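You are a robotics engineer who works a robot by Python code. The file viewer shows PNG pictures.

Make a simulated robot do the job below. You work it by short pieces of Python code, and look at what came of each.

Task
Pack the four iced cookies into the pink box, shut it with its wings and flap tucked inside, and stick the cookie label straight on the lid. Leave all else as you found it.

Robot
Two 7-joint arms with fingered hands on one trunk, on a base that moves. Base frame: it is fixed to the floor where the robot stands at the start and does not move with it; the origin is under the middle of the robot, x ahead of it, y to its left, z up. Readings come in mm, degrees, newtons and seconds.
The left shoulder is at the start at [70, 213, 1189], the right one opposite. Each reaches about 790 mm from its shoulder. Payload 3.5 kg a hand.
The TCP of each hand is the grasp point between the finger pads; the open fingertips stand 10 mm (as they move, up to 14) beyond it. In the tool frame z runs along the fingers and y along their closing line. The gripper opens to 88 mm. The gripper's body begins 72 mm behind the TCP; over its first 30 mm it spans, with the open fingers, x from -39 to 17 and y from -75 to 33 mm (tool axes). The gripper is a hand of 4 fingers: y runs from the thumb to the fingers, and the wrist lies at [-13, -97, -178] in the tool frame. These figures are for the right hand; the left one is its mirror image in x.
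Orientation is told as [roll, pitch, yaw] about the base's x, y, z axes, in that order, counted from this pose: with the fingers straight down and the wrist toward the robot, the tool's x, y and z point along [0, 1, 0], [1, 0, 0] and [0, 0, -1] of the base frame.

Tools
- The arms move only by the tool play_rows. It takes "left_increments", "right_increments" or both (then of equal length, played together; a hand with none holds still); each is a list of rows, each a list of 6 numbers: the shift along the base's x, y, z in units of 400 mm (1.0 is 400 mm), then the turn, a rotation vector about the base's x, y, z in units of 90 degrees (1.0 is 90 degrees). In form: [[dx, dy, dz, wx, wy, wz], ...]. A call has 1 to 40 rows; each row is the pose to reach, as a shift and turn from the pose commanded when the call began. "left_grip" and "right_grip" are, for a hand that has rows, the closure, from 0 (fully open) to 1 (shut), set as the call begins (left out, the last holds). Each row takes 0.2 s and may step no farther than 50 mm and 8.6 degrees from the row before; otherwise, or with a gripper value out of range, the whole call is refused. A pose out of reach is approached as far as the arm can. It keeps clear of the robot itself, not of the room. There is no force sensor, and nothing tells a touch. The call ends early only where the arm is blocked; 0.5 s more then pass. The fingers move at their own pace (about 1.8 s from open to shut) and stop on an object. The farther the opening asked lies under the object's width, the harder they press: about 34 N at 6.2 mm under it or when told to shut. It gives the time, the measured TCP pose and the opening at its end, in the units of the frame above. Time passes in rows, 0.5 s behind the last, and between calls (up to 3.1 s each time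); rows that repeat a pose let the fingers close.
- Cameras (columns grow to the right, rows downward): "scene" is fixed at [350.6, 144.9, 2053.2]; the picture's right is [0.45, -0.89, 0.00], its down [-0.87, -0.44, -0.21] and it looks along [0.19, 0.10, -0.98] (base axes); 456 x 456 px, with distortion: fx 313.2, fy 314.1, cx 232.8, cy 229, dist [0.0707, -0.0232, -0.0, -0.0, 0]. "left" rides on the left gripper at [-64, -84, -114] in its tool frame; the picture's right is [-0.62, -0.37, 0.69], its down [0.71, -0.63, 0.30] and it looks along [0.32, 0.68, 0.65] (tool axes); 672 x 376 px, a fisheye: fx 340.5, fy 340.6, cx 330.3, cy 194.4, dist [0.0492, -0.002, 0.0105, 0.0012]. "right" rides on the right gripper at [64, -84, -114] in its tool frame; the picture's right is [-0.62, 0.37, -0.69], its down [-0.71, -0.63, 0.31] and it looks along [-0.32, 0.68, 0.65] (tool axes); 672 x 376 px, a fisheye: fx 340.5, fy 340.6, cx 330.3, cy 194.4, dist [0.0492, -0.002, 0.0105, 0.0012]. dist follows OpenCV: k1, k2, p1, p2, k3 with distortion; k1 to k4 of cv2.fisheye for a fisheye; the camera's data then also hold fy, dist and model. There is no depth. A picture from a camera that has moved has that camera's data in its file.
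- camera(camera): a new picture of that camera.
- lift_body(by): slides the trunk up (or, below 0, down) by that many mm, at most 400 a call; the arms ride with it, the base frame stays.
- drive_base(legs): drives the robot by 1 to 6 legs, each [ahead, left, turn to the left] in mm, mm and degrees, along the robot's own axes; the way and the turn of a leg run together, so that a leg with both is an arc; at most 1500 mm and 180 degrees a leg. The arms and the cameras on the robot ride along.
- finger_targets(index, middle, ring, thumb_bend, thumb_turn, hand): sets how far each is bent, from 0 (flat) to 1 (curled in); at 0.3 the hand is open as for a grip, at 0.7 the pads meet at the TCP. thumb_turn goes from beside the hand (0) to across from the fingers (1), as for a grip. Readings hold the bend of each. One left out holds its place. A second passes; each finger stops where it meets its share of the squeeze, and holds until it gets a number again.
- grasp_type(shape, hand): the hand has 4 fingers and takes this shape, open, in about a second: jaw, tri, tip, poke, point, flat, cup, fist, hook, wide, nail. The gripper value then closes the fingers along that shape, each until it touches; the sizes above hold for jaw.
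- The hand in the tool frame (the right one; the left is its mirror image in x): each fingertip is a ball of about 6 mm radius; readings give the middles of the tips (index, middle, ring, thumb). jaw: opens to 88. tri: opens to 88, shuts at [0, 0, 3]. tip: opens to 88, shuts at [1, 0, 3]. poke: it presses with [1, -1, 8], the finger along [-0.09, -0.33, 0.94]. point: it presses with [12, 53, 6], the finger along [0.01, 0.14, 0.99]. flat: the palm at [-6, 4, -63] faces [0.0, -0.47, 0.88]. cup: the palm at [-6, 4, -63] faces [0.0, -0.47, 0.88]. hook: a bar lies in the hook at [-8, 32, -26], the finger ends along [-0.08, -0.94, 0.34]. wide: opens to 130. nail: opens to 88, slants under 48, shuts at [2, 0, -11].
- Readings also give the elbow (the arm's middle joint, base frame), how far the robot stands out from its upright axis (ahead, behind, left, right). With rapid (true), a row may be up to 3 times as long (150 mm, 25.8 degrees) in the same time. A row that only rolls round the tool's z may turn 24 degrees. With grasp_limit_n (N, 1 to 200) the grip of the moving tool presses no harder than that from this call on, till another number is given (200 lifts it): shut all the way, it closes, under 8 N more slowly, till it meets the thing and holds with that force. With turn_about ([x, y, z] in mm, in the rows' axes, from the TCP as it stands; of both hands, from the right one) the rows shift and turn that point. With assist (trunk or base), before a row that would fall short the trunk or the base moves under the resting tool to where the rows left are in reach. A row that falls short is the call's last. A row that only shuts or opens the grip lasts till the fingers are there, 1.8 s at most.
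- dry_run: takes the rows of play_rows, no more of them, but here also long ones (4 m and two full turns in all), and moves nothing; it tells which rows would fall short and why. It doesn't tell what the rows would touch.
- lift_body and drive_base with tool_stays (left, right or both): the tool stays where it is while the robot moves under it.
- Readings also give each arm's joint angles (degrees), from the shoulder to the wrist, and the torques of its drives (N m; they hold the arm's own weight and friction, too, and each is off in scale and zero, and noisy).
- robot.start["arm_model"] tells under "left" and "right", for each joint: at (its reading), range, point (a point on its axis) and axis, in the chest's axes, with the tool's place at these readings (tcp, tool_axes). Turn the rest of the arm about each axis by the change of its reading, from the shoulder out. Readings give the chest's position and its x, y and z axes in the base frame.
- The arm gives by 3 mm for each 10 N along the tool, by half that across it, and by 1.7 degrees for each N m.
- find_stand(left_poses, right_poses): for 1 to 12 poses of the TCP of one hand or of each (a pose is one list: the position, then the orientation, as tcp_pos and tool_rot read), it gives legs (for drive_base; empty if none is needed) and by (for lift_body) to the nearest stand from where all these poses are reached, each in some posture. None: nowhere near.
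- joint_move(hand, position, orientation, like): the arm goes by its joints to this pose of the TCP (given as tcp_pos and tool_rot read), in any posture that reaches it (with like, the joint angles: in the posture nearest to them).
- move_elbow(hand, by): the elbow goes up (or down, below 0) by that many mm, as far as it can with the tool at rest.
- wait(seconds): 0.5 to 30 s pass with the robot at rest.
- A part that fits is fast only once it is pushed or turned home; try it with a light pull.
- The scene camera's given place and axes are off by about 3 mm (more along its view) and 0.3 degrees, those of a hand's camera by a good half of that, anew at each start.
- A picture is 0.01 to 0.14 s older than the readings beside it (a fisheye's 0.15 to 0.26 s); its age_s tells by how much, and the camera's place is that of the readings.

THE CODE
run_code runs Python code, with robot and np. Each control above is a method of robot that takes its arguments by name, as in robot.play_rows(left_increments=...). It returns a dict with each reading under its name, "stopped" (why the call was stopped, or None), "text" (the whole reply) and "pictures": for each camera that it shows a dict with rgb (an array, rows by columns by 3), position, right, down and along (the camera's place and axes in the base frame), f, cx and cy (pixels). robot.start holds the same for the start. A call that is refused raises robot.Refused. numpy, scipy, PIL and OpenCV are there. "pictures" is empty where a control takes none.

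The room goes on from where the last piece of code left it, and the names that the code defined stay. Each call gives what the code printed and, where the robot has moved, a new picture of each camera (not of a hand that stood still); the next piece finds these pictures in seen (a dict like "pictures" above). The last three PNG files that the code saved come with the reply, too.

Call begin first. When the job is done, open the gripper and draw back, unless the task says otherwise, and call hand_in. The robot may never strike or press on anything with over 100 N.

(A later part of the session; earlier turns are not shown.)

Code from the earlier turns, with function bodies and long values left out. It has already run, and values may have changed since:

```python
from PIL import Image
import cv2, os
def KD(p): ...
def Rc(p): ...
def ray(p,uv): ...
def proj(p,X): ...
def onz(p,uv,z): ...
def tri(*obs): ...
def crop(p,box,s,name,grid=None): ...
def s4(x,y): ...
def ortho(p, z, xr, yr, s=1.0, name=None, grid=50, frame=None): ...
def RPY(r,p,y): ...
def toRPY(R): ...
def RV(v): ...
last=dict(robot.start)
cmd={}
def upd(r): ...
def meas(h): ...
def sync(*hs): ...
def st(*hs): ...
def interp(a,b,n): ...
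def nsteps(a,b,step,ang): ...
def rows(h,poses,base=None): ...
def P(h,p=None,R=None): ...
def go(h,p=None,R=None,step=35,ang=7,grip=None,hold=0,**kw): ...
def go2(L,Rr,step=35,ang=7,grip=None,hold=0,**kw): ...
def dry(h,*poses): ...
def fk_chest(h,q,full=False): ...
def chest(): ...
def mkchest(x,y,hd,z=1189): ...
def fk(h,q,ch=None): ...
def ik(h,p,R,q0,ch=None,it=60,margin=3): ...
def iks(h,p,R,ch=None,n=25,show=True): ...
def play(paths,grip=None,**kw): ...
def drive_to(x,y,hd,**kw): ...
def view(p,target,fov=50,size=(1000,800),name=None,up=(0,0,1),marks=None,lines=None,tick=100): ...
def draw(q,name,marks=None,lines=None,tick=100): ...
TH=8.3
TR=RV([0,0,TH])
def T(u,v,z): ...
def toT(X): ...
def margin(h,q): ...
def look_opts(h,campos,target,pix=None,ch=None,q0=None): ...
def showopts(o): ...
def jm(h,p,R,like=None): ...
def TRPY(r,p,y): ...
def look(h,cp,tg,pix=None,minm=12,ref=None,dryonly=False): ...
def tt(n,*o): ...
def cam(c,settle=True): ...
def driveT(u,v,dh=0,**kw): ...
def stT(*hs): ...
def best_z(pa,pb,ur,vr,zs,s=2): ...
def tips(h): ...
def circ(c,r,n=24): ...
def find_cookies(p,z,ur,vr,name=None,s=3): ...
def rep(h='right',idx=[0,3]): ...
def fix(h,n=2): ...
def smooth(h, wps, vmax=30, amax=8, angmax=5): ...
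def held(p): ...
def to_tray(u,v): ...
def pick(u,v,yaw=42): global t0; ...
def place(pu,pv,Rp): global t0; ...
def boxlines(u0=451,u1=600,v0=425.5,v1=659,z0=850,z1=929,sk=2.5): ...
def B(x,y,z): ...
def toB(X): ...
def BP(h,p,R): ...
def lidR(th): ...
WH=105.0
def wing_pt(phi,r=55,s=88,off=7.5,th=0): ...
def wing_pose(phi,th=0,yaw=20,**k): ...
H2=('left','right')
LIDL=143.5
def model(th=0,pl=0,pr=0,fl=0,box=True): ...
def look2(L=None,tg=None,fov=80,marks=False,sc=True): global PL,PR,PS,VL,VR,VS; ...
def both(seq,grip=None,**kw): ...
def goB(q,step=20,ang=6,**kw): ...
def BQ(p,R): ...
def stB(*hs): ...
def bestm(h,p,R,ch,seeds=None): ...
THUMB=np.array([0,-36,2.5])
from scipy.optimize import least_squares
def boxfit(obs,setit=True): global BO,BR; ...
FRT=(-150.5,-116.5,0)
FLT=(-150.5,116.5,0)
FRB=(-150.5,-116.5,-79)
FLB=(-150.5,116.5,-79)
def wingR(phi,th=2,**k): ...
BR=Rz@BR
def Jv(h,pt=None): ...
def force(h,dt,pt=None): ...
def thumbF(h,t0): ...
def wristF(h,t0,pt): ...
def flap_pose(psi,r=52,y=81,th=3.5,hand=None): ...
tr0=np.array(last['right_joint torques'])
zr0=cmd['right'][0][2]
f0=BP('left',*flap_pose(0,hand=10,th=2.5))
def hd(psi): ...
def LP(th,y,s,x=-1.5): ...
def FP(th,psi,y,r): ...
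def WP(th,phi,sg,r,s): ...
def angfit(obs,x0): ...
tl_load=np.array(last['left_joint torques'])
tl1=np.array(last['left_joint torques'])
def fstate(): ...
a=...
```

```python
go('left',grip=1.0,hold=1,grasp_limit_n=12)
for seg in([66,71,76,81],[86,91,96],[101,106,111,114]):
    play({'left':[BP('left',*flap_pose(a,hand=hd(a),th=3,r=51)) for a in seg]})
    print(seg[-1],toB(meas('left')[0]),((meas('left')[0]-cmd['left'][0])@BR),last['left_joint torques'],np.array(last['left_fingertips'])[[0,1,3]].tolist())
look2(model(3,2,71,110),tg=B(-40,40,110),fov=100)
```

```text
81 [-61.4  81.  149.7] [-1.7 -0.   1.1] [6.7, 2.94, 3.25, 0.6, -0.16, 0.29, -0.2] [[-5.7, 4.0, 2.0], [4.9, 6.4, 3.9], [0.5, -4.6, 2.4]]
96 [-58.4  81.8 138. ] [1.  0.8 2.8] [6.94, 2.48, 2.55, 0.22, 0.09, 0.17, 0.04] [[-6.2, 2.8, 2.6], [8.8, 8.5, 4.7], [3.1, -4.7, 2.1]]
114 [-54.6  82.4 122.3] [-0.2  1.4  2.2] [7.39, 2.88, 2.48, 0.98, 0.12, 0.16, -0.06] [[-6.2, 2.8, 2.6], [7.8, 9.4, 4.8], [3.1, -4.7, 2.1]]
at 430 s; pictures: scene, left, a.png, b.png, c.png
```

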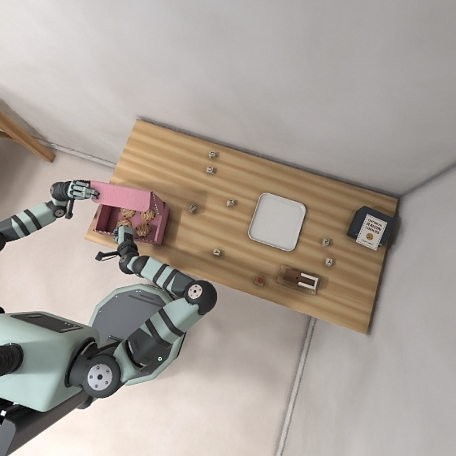

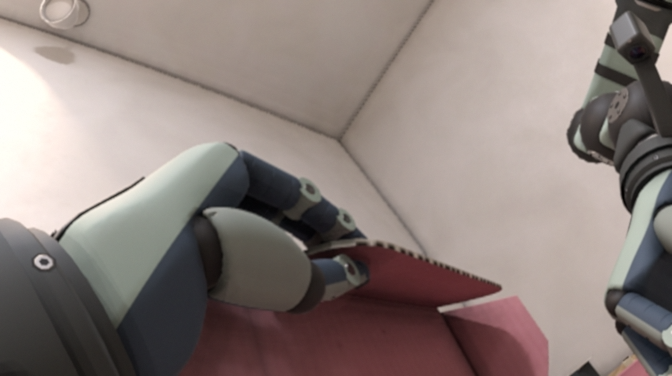

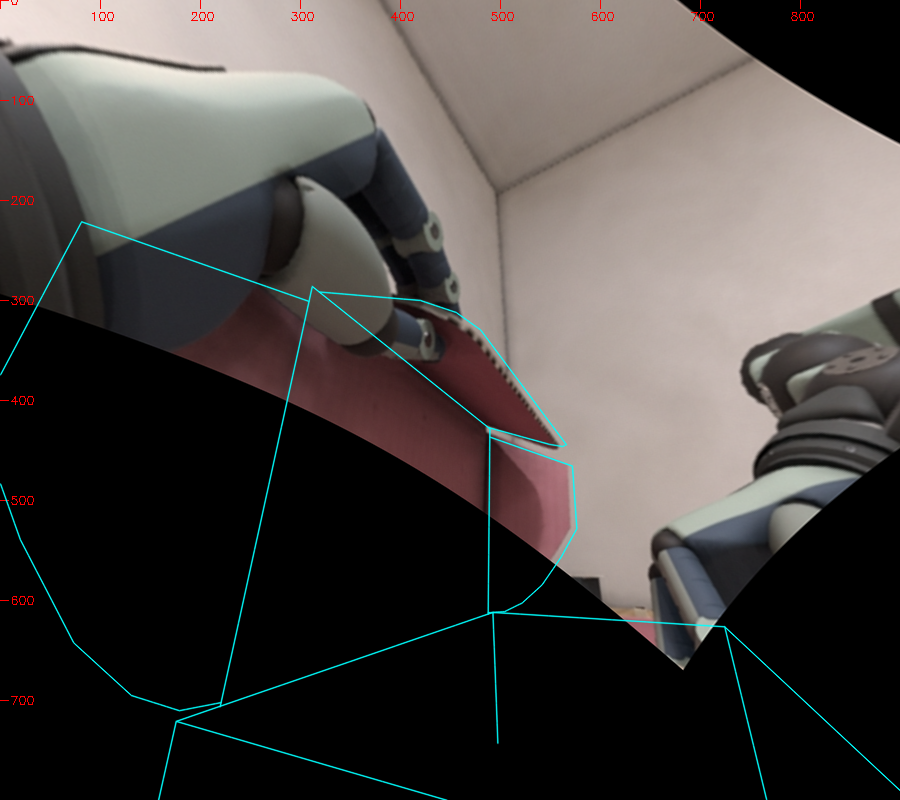

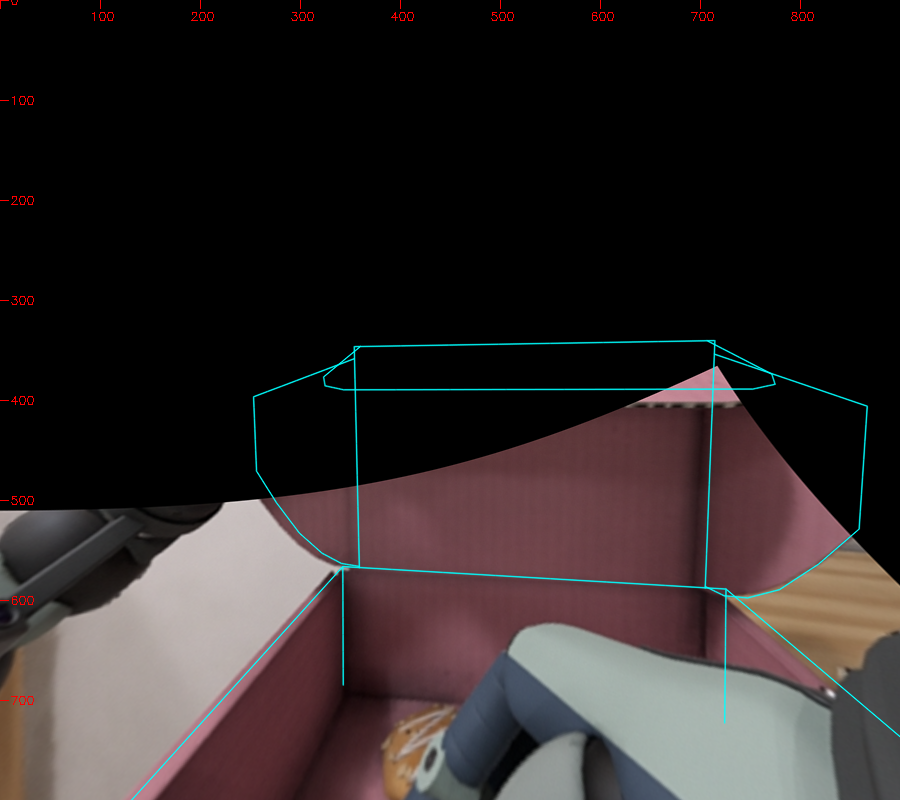

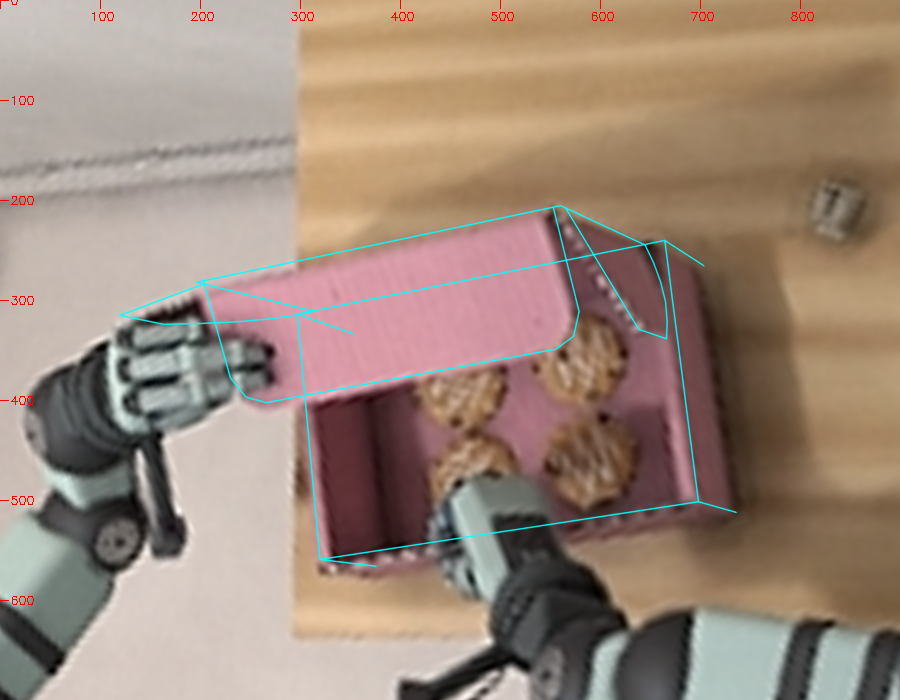

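```python
play({'left':[BP('left',*flap_pose(a,hand=hd(a),th=3,r=51)) for a in (108,102,96,90,84,78)]})
go('left',grip=0.65,hold=4,grasp_limit_n=200)
go('left',cmd['left'][0]+BR@np.array([0,60,0]),step=15)
go('left',*BQ([-50,240,130],(-90,-30,0)))
upd(robot.grasp_type(shape='jaw',hand='left'))
def wingL(phi,th=3,yaw=3,**k):
    k.setdefault('s',68); k.setdefault('r',50)
    R=RPY(90,0,yaw); return BP('left',wing_pt(phi,th=th,**k)-R@THUMB,R)
a=wingL(-15)
go('left',a[0]+BR@np.array([-40,80,20]),a[1],grip=0.32); 
PL1=cam('left')
go('left',a[0]+BR@np.array([0,55,0]),a[1]); fix('left'); stB()
look2(model(3,2,71,73),tg=B(-40,40,90),fov=100,marks=True)
view(PL1,B(-40,40,110),100,(900,800),'b.png',lines=model(3,2,71,73));
print(force('right',np.array(last['right_joint torques'])-tr0))
```

```text
left B [ 53.1 207.5  69.2] [-90.1  -0.3  -2.8] w 60.1 err [0.4 0.6 0.2] q [ 57.  57. 103.  76. -11. -33. -16.] tq [8.43, 3.78, 5.71, 1.58, -1.27, -0.29, 0.0]
right B [-150.4   42.2  -16. ] [40.2 -0.3 -0.1] w 0.0 err [-0.9  1.2  3. ] q [ 93.  39.  63. 126.  16.  38. -22.] tq [10.64, 0.48, 4.24, 0.84, -0.04, 0.14, -0.16]
[-0.2  0.2  5.5]
at 443 s; pictures: scene, left, a.png, c.png, b.png
```

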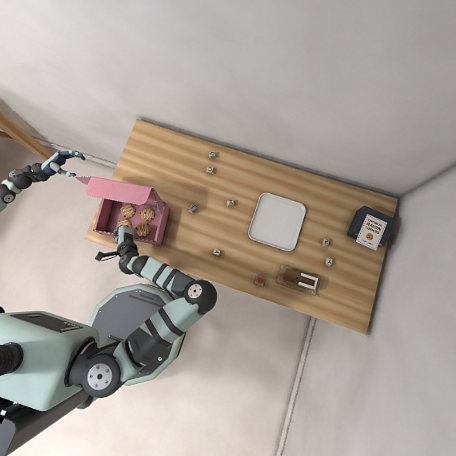

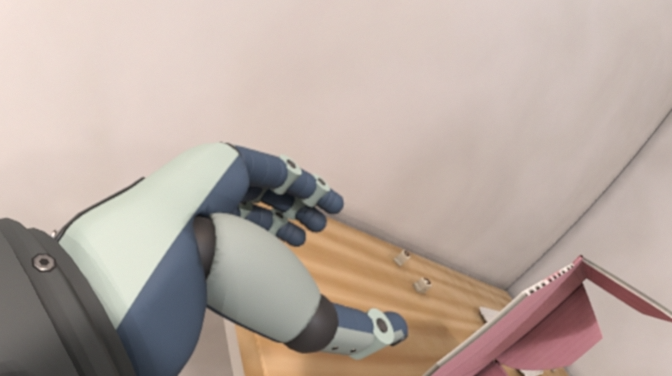

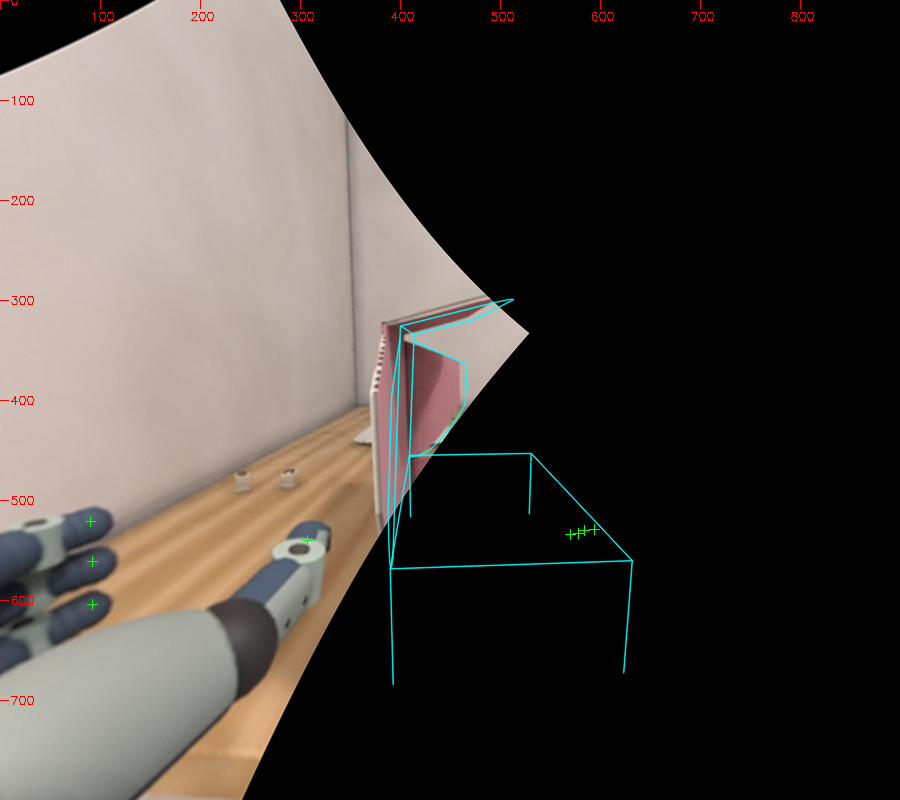

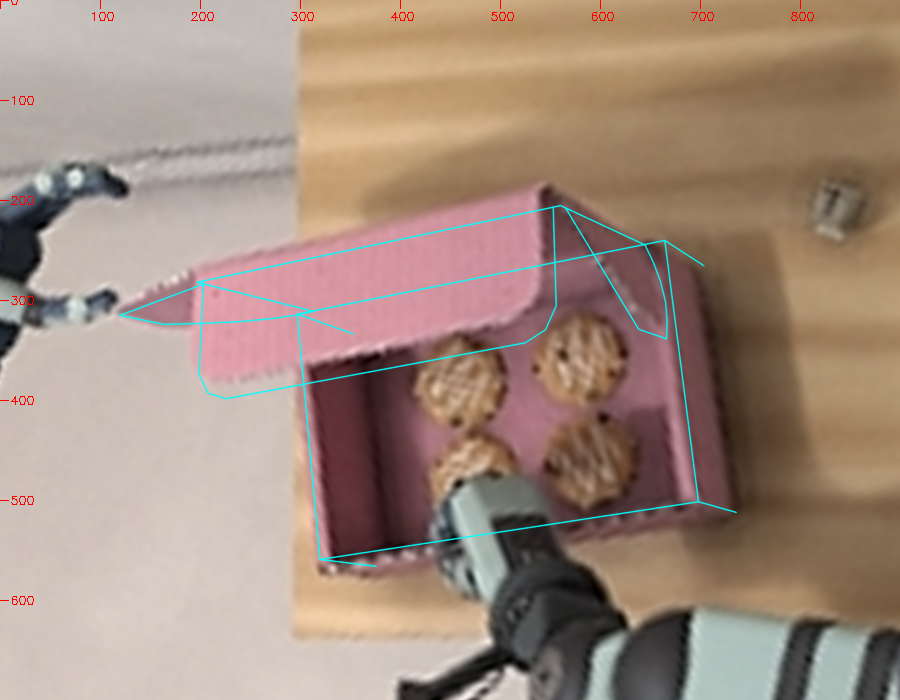

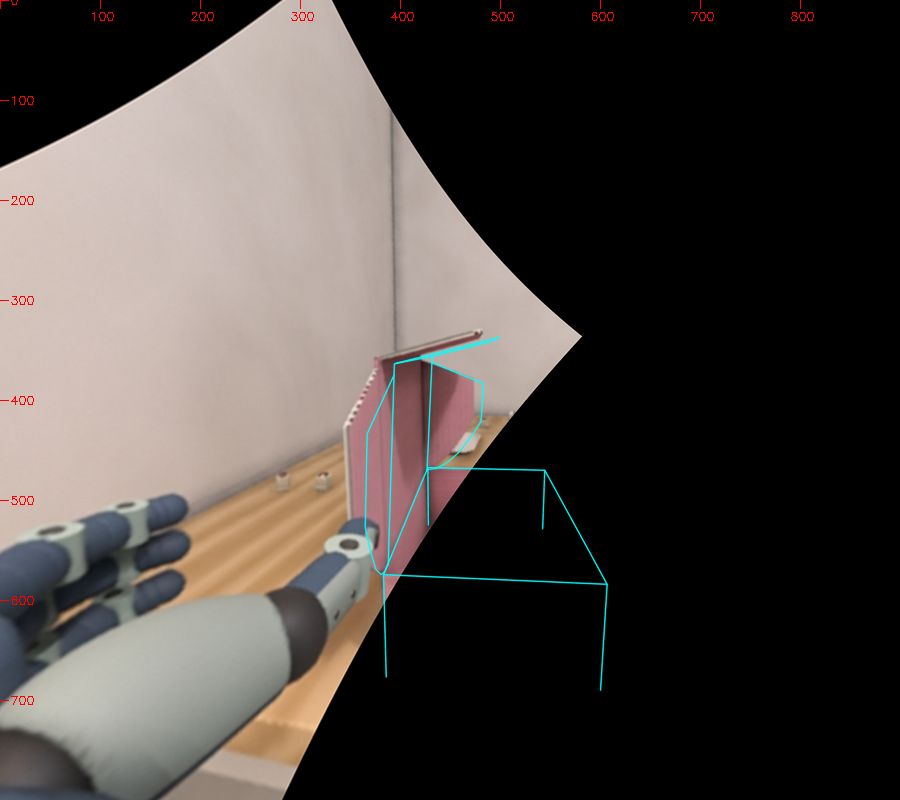

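```python
go('right',cmd['right'][0]-[0,0,2],step=3,hold=1); print(force('right',np.array(last['right_joint torques'])-tr0))
go('left',*wingL(-15,th=0),step=15); tl0=np.array(last['left_joint torques'])
play({'left':[wingL(a,th=t) for a,t in[(-8,0),(-2,1),(3,2),(8,3),(13,4),(18,5),(23,6),(28,7),(34,8),(40,8),(46,8),(52,8),(58,8),(64,8),(70,8)]]})
print((np.array(last['left_joint torques'])-tl0).round(2).tolist())
look2(model(7,70,71,75),tg=B(-40,60,70),fov=100)
```

```text
[-3.4 -3.4 11.3]
[-2.69, -0.51, -0.43, 1.49, 0.19, -0.73, 0.02]
at 449 s; pictures: scene, left, a.png, b.png, c.png
```

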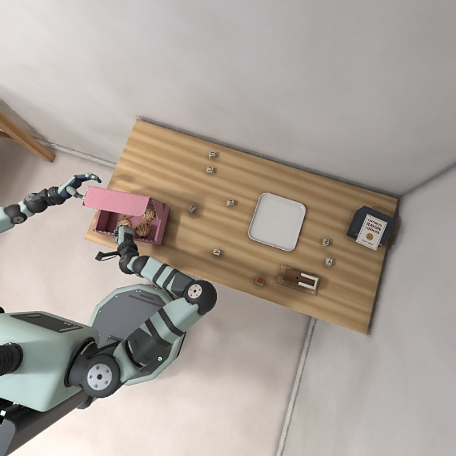

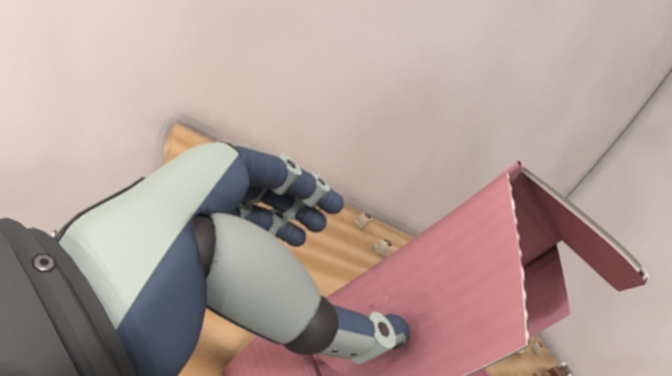

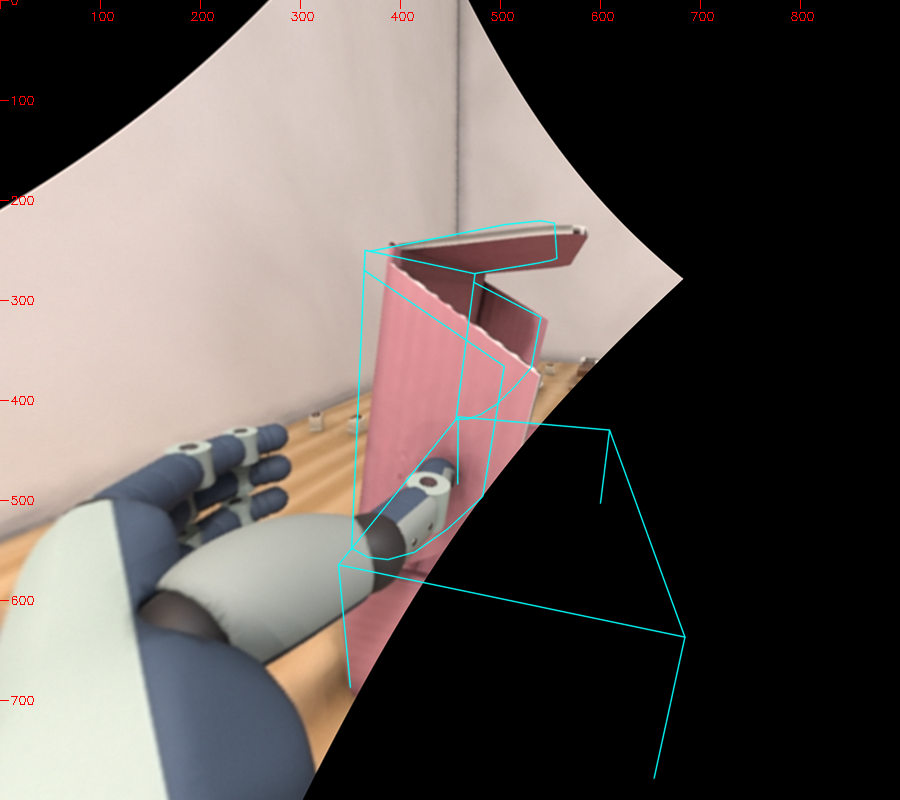

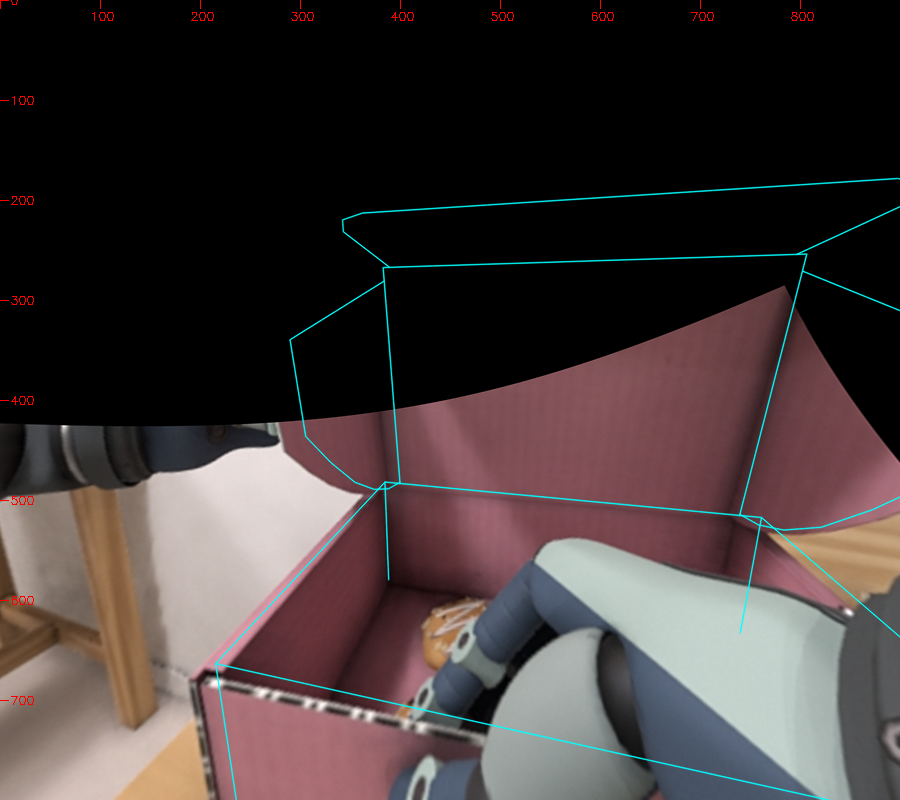

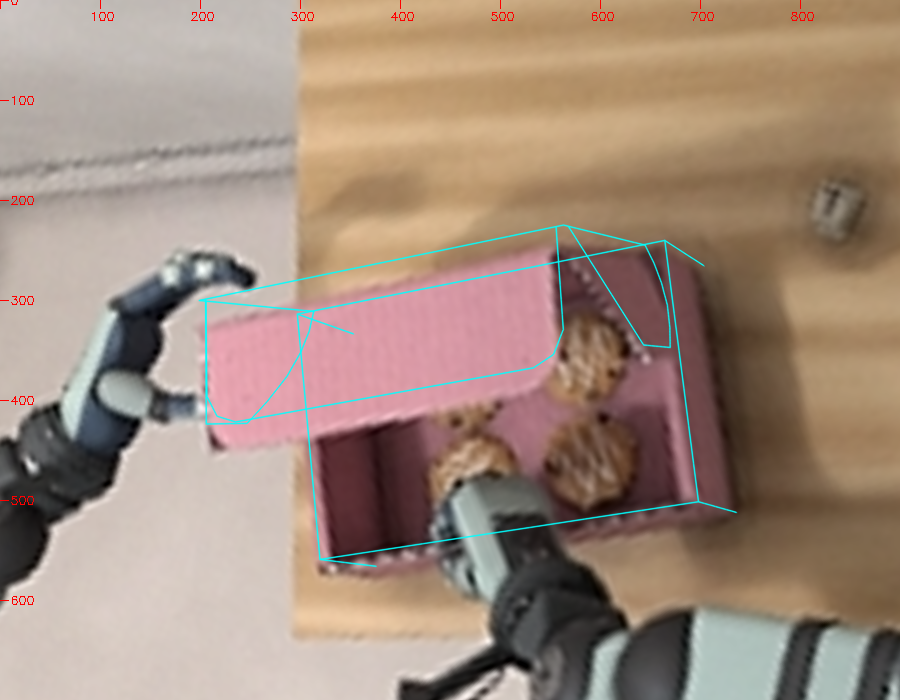

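```python
play({'left':[wingL(a,th=t,r=r) for a,t,r in[(75,9,51),(80,9,52),(85,9,52),(90,9,52),(95,8,52),(100,8,52),(105,8,52),(110,7,52)]]})
Q1=cam('left'); view(Q1,B(-40,60,70),100,(900,800),'d.png',lines=model(7,110,71,75))
Q2=cam('right',False); view(Q2,B(-40,60,70),100,(900,800),'e.png',lines=model(7,110,71,75))
play({'left':[wingL(a,r=52,th=7) for a in (102,94,86,78,70,62,54,46)]})
go('left',*BQ([-70,225,90],(-85,0,-15)))
look2(model(3,71,71,75),tg=B(-40,40,70),fov=100)
Image.fromarray(np.hstack([np.array(Image.open('d.png')),np.array(Image.open('e.png'))])).save('b.png'); os.remove('d.png');os.remove('e.png')
```

```text
at 455 s; pictures: scene, left, a.png, c.png, b.png
```

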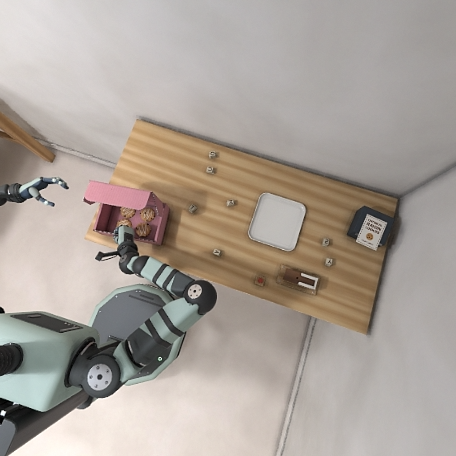

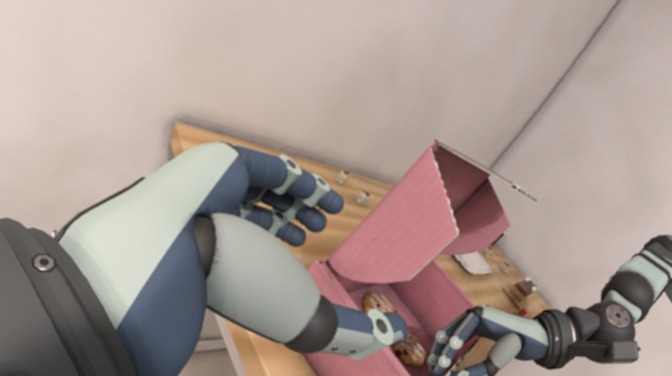

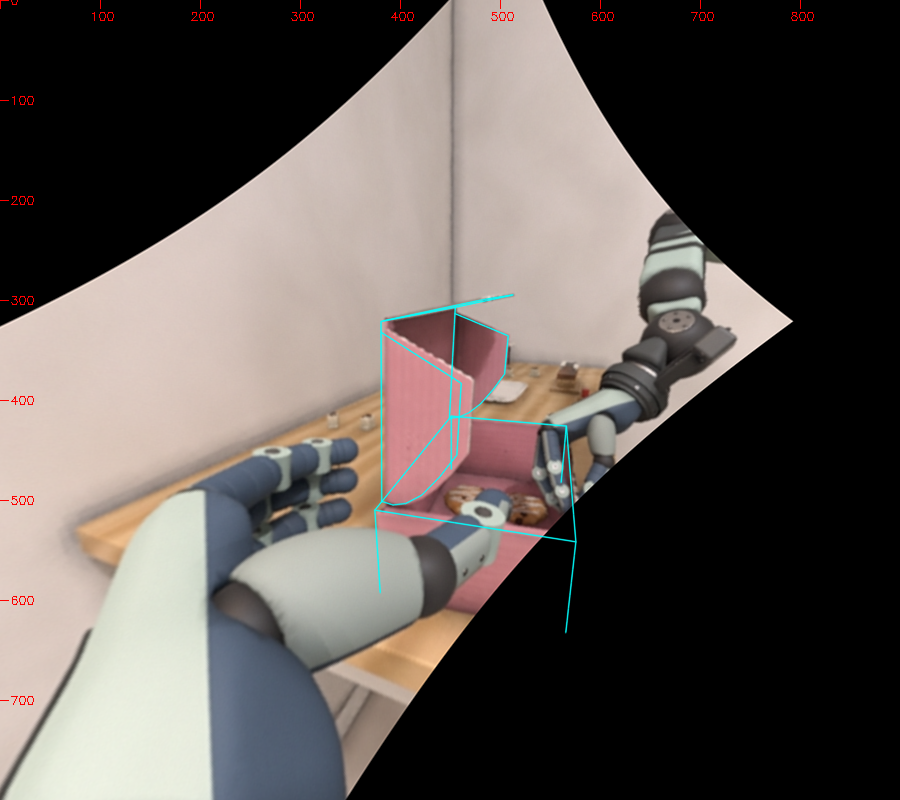

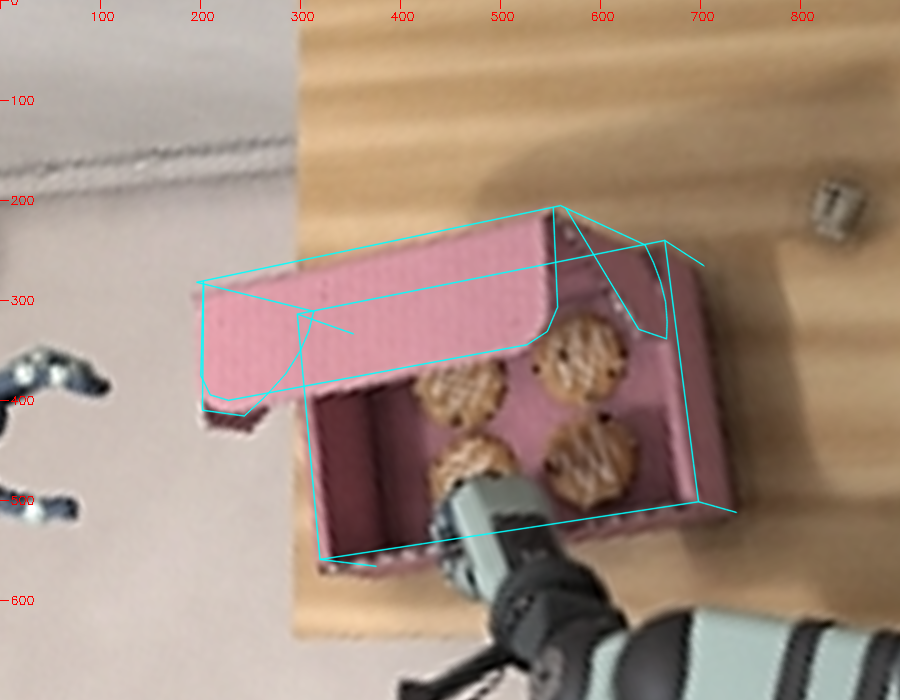

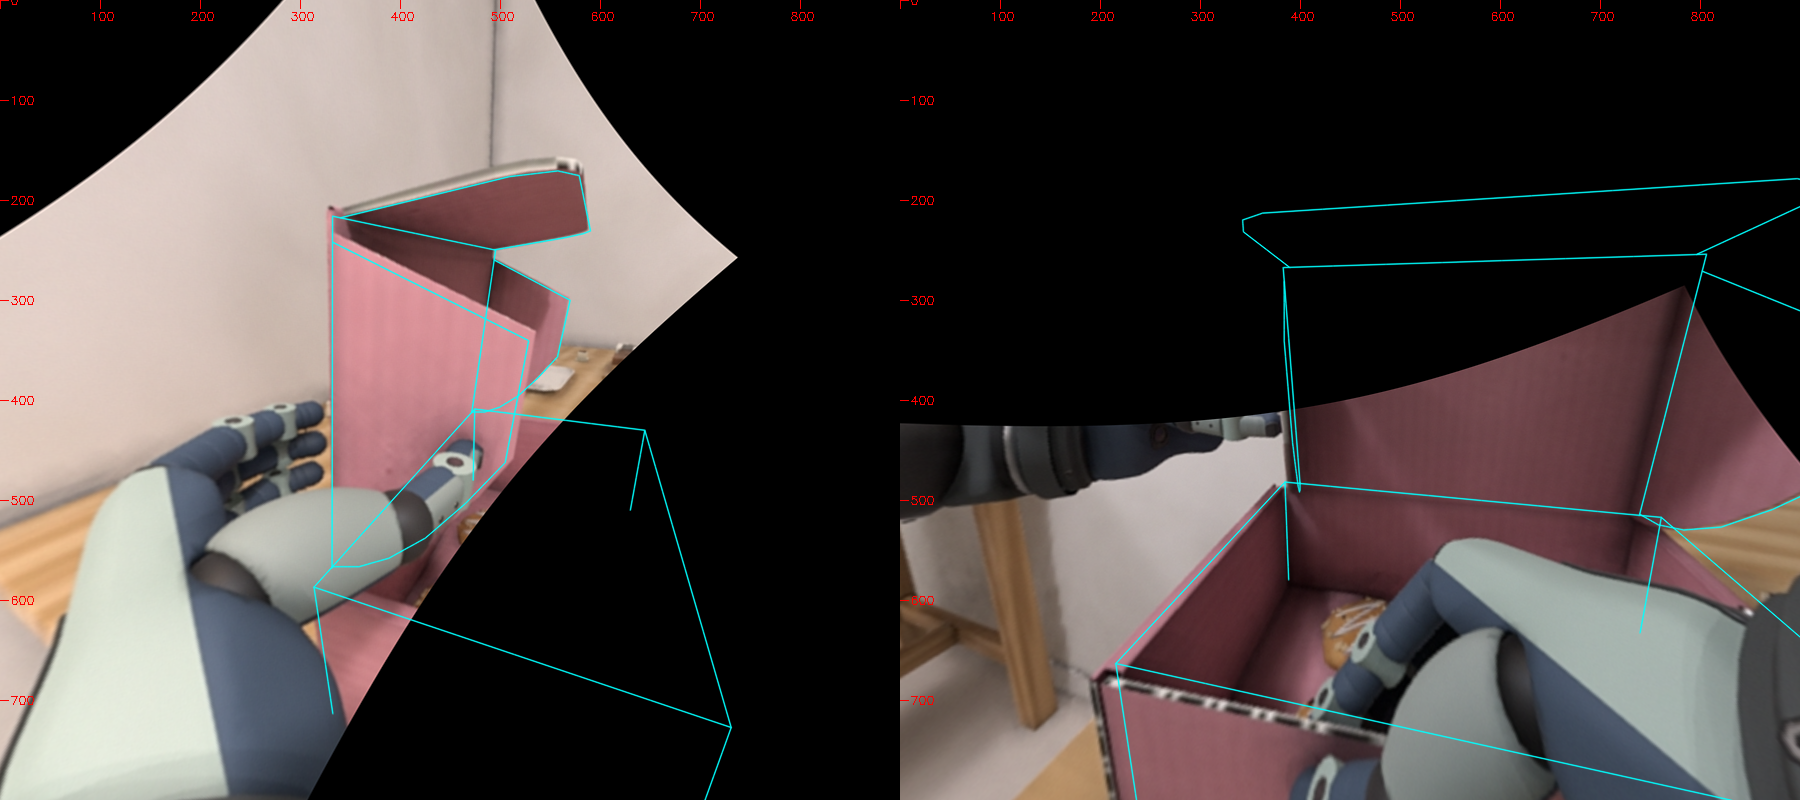

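```python
go('right',np.r_[cmd['right'][0][:2],zr0+1],step=3,hold=1)
go('right',cmd['right'][0]+TR@np.array([18,3,0]),step=4); stB('right')
go('right',grip=0.6,hold=3,grasp_limit_n=200)
go('right',cmd['right'][0]+np.array([0,0,50.]),step=15)
play({'right':smooth('right',[BQ([-170,-100,80],(45,0,8)),BQ([-140,-240,100],(70,0,15))],vmax=35,angmax=6)},{'right':0.32})
driveT(40,545)
BO=T(620,545,929); BR=RV([0,0,TH+2.5])
goB((np.array([-110,-245,80]),RPY(70,0,20)),step=30)
look2(model(4,77,70,75),tg=B(-60,0,40),fov=80)
```

```text
right B [-131.6   42.2  -14. ] [40.  -0.1  0. ] w 0.0 err [-0.3  0.3 -1. ] q [ 94.  37.  64. 123.  17.  34. -20.] tq [12.65, 0.13, 6.65, 0.85, -1.15, 0.25, -0.05]
base [-36.6, 544.9, 8.3]
baseT [ 42.4 544.5] 0.0
at 468 s; pictures: scene, right, left, a.png, b.png, c.png
```

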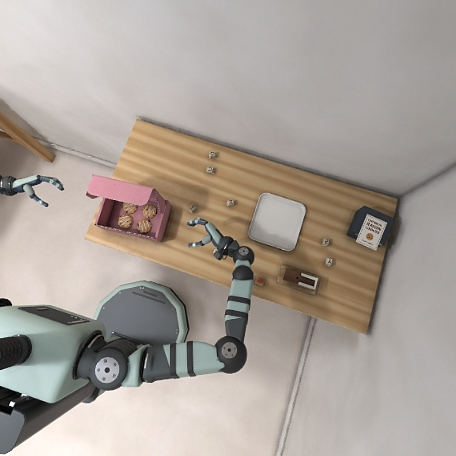

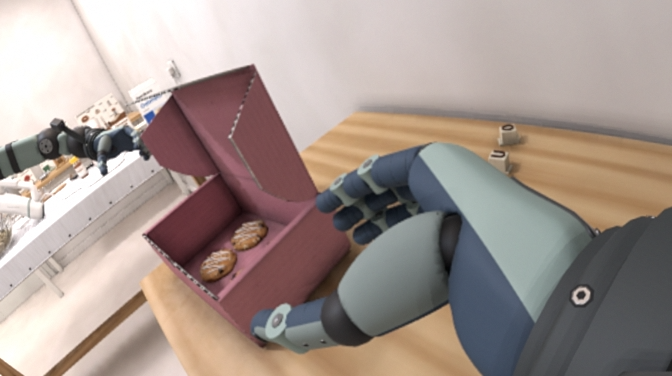

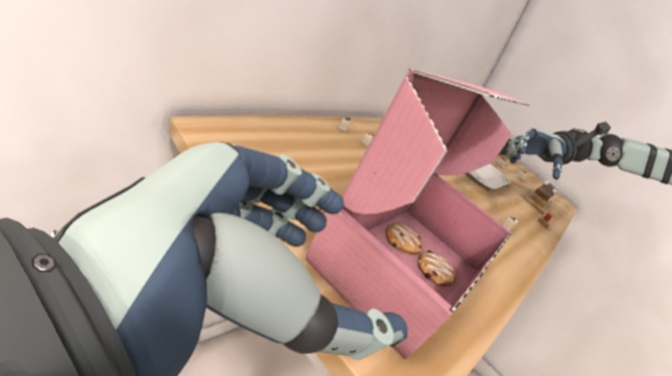

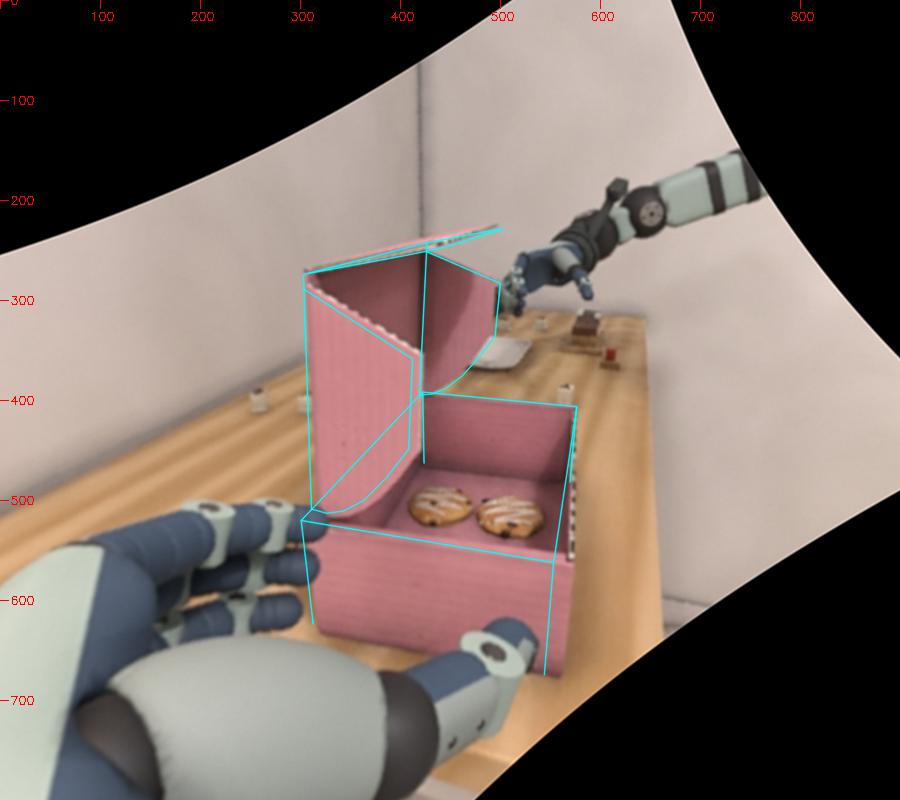

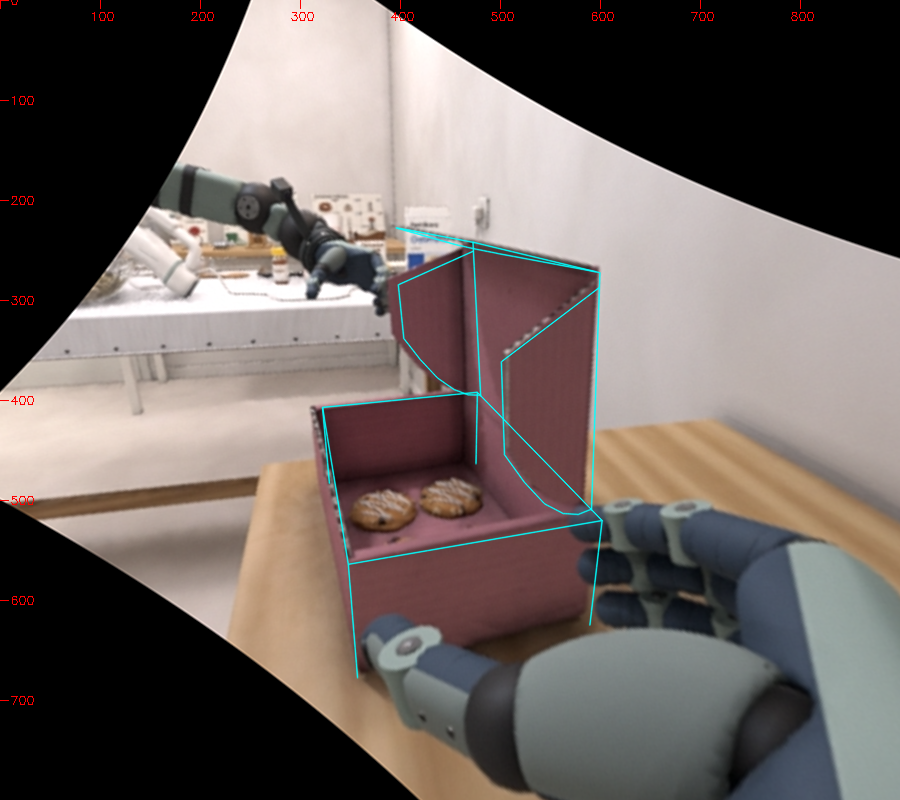

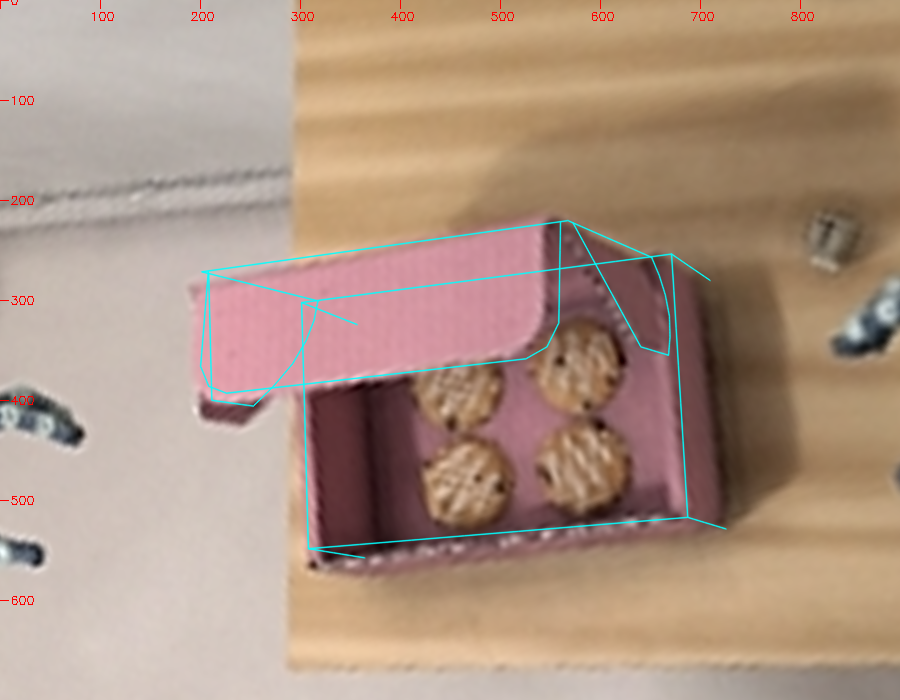

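```python
BLB=(0,116.5,-79);BRB=(0,-116.5,-79)
oL=[(VL,(574,562),FLT),(VL,(577,406),FRT),(VL,(561,676),FLB),(VL,(318,631),BLB)]
oR=[(VR,(351,558),FRT),(VR,(311,407),FLT),(VR,(360,672),FRB),(VR,(582,617),BRB)]
oS=[(VS,(311,566),FLT),(VS,(724,524),FRB)]
boxfit(oL,False);boxfit(oR,False);boxfit(oL+oR)
angfit([(VL,(305,270),lambda x:LP(x[0],105,LIDL+1.5)),(VR,(599,267),lambda x:LP(x[0],-105,LIDL+1.5)),(VL,(423,354),lambda x:WP(x[0],x[1],1,68,112)),(VR,(389,279),lambda x:WP(x[0],x[1],1,68,112)),(VR,(505,352),lambda x:WP(x[0],x[2],-1,68,112)),(VL,(500,283),lambda x:WP(x[0],x[2],-1,68,112))],[4,75,70])
draw(VL,'a.png',lines=model(4,77,70,75));draw(VR,'b.png',lines=model(4,77,70,75))
print(last['left_fingertips'],last['right_fingertips'])
```

```text
box u,v,yaw [616.8 549.4   4.8] res [1.4 0.4 0.2 1.8]
box u,v,yaw [617.1 554.5   5. ] res [1.5 0.3 1.3 2.9]
box u,v,yaw [616.9 552.    5. ] res [2.4 1.1 1.6 2.2 2.7 0.7 2.5 2.7]
[ 2.5 77.6 72.3] [1.4 0.2 1.9 2.7 1.7 4.3]
[[-4.9, 36.6, 4.3], [8.8, 37.0, 3.5], [22.4, 35.7, 0.1], [0.4, -35.1, 3.5]] [[4.5, 36.9, 4.2], [-10.2, 35.9, 4.4], [-22.7, 35.8, 0.3], [0.0, -37.5, 2.7]]
at 468 s; pictures: a.png, b.png
```

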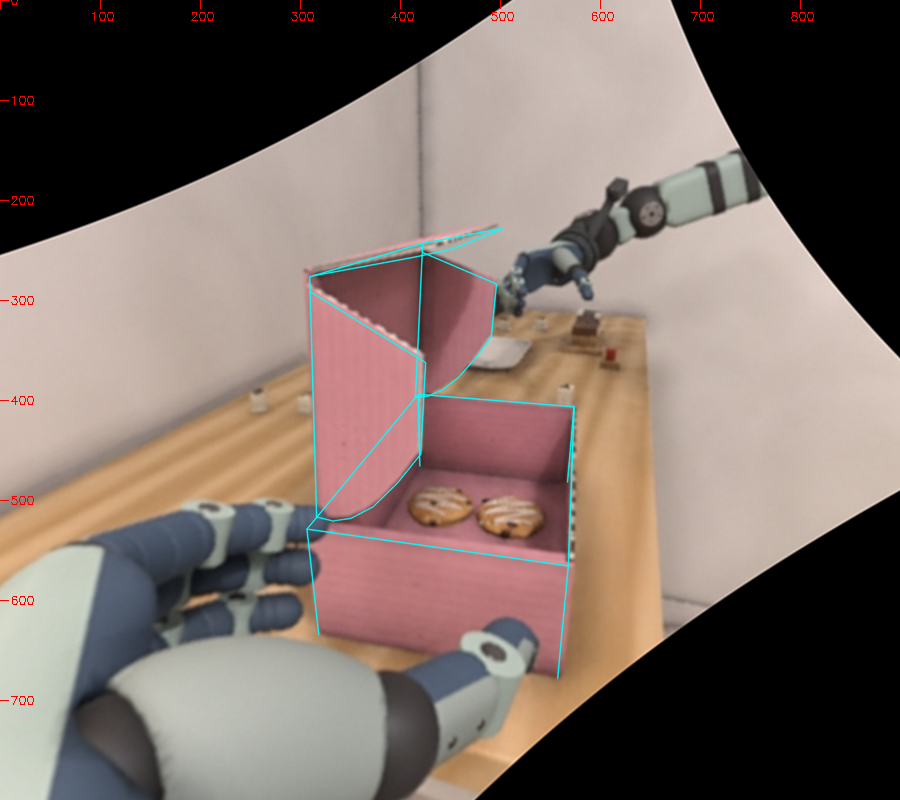

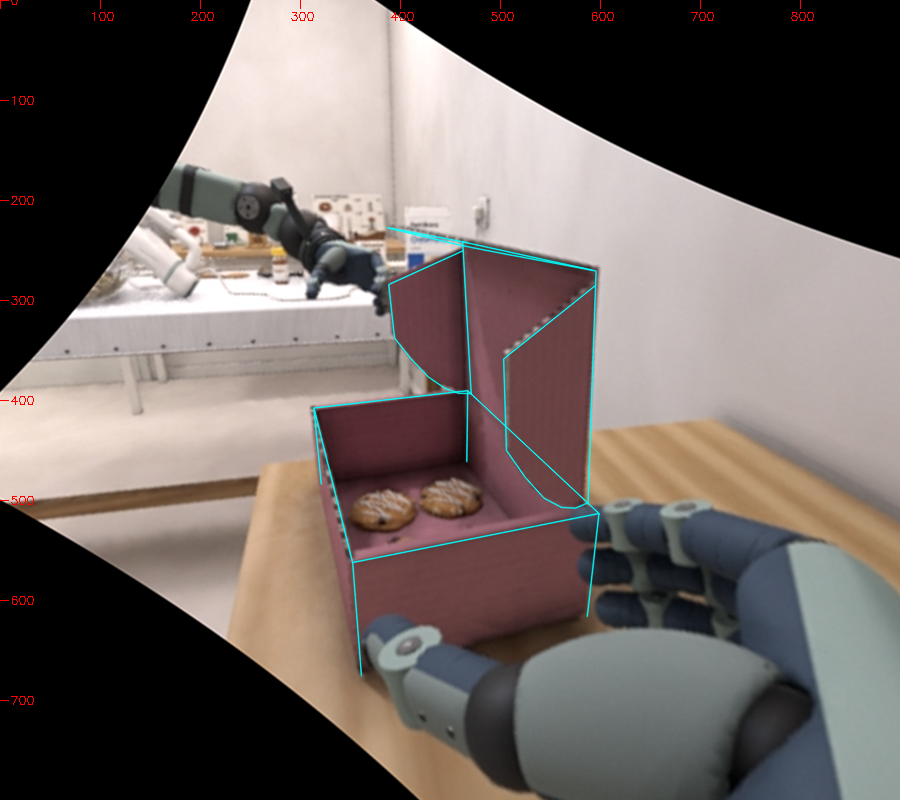

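```python
TV=np.array([4.7,70.5,1.0]); LV=np.array([59,21,32.]); 
def frame2(a1,a2,b1,b2):
    def F(u,w): u=np.array(u,float);u/=np.linalg.norm(u); w=np.array(w,float); w=w-u*(u@w); w/=np.linalg.norm(w); return np.array([u,w,np.cross(u,w)]).T
    return F(b1,b2)@F(a1,a2).T
RC=frame2(TV,[0,0,1],LV,[-0.3,0.95,-0.12]); print(RC)
THC=np.array([0,-35.3,3.0])
def close_pose(phi,th,ds=0):
    return lidR(th)@(wing_pt(phi,r=52,s=88-ds)-RC@THC),lidR(th)@RC
for q in(close_pose(60,0),close_pose(98,0),close_pose(98,40,10)):
    print([(round(bestm(h,*BP(h,*q),chest())[0])) for h in H2], (q[0]+q[1]@np.array([4.7,35.2,4])).round(0))
q=close_pose(55,0)
goB((q[0]+np.array([0,-50,0]),q[1]),step=25,grip={'left':0.34,'right':0.34}); goB(q,step=15)
for h in H2: fix(h)
both([close_pose(a,0) for a in np.arange(59,99,4.3)]+[close_pose(98,0)]); stB()
look2(model(2.5,98,98,75),tg=B(-50,0,60),fov=100,marks=True)
```

```text
[[-0.4  0.9 -0.3]
 [-0.   0.3  1. ]
 [ 0.9  0.4 -0.1]]
[57, 53] [  18. -116.  120.]
[58, 55] [  7. -84. 120.]
[48, 41] [-66. -84.  89.]
left B [-21.9  98.1 102.5] [-83.7 -23.1 -18.2] w 58.3 err [-1.   0.1  0.2] q [ 58.  54. 101.  88. -14. -38. -38.] tq [8.76, 1.86, 5.3, 1.77, -1.14, -0.37, 0.07]
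right B [-20.8 -96.9 101.6] [ 83.2 -23.2  18.4] w 60.0 err [ 0.1  1.1 -0.7] q [ 69.  43.  85.  70. -28. -52. -24.] tq [15.02, 1.28, 6.51, 1.59, -1.06, 0.0, -0.07]
at 477 s; pictures: scene, right, left, a.png, b.png, c.png
```

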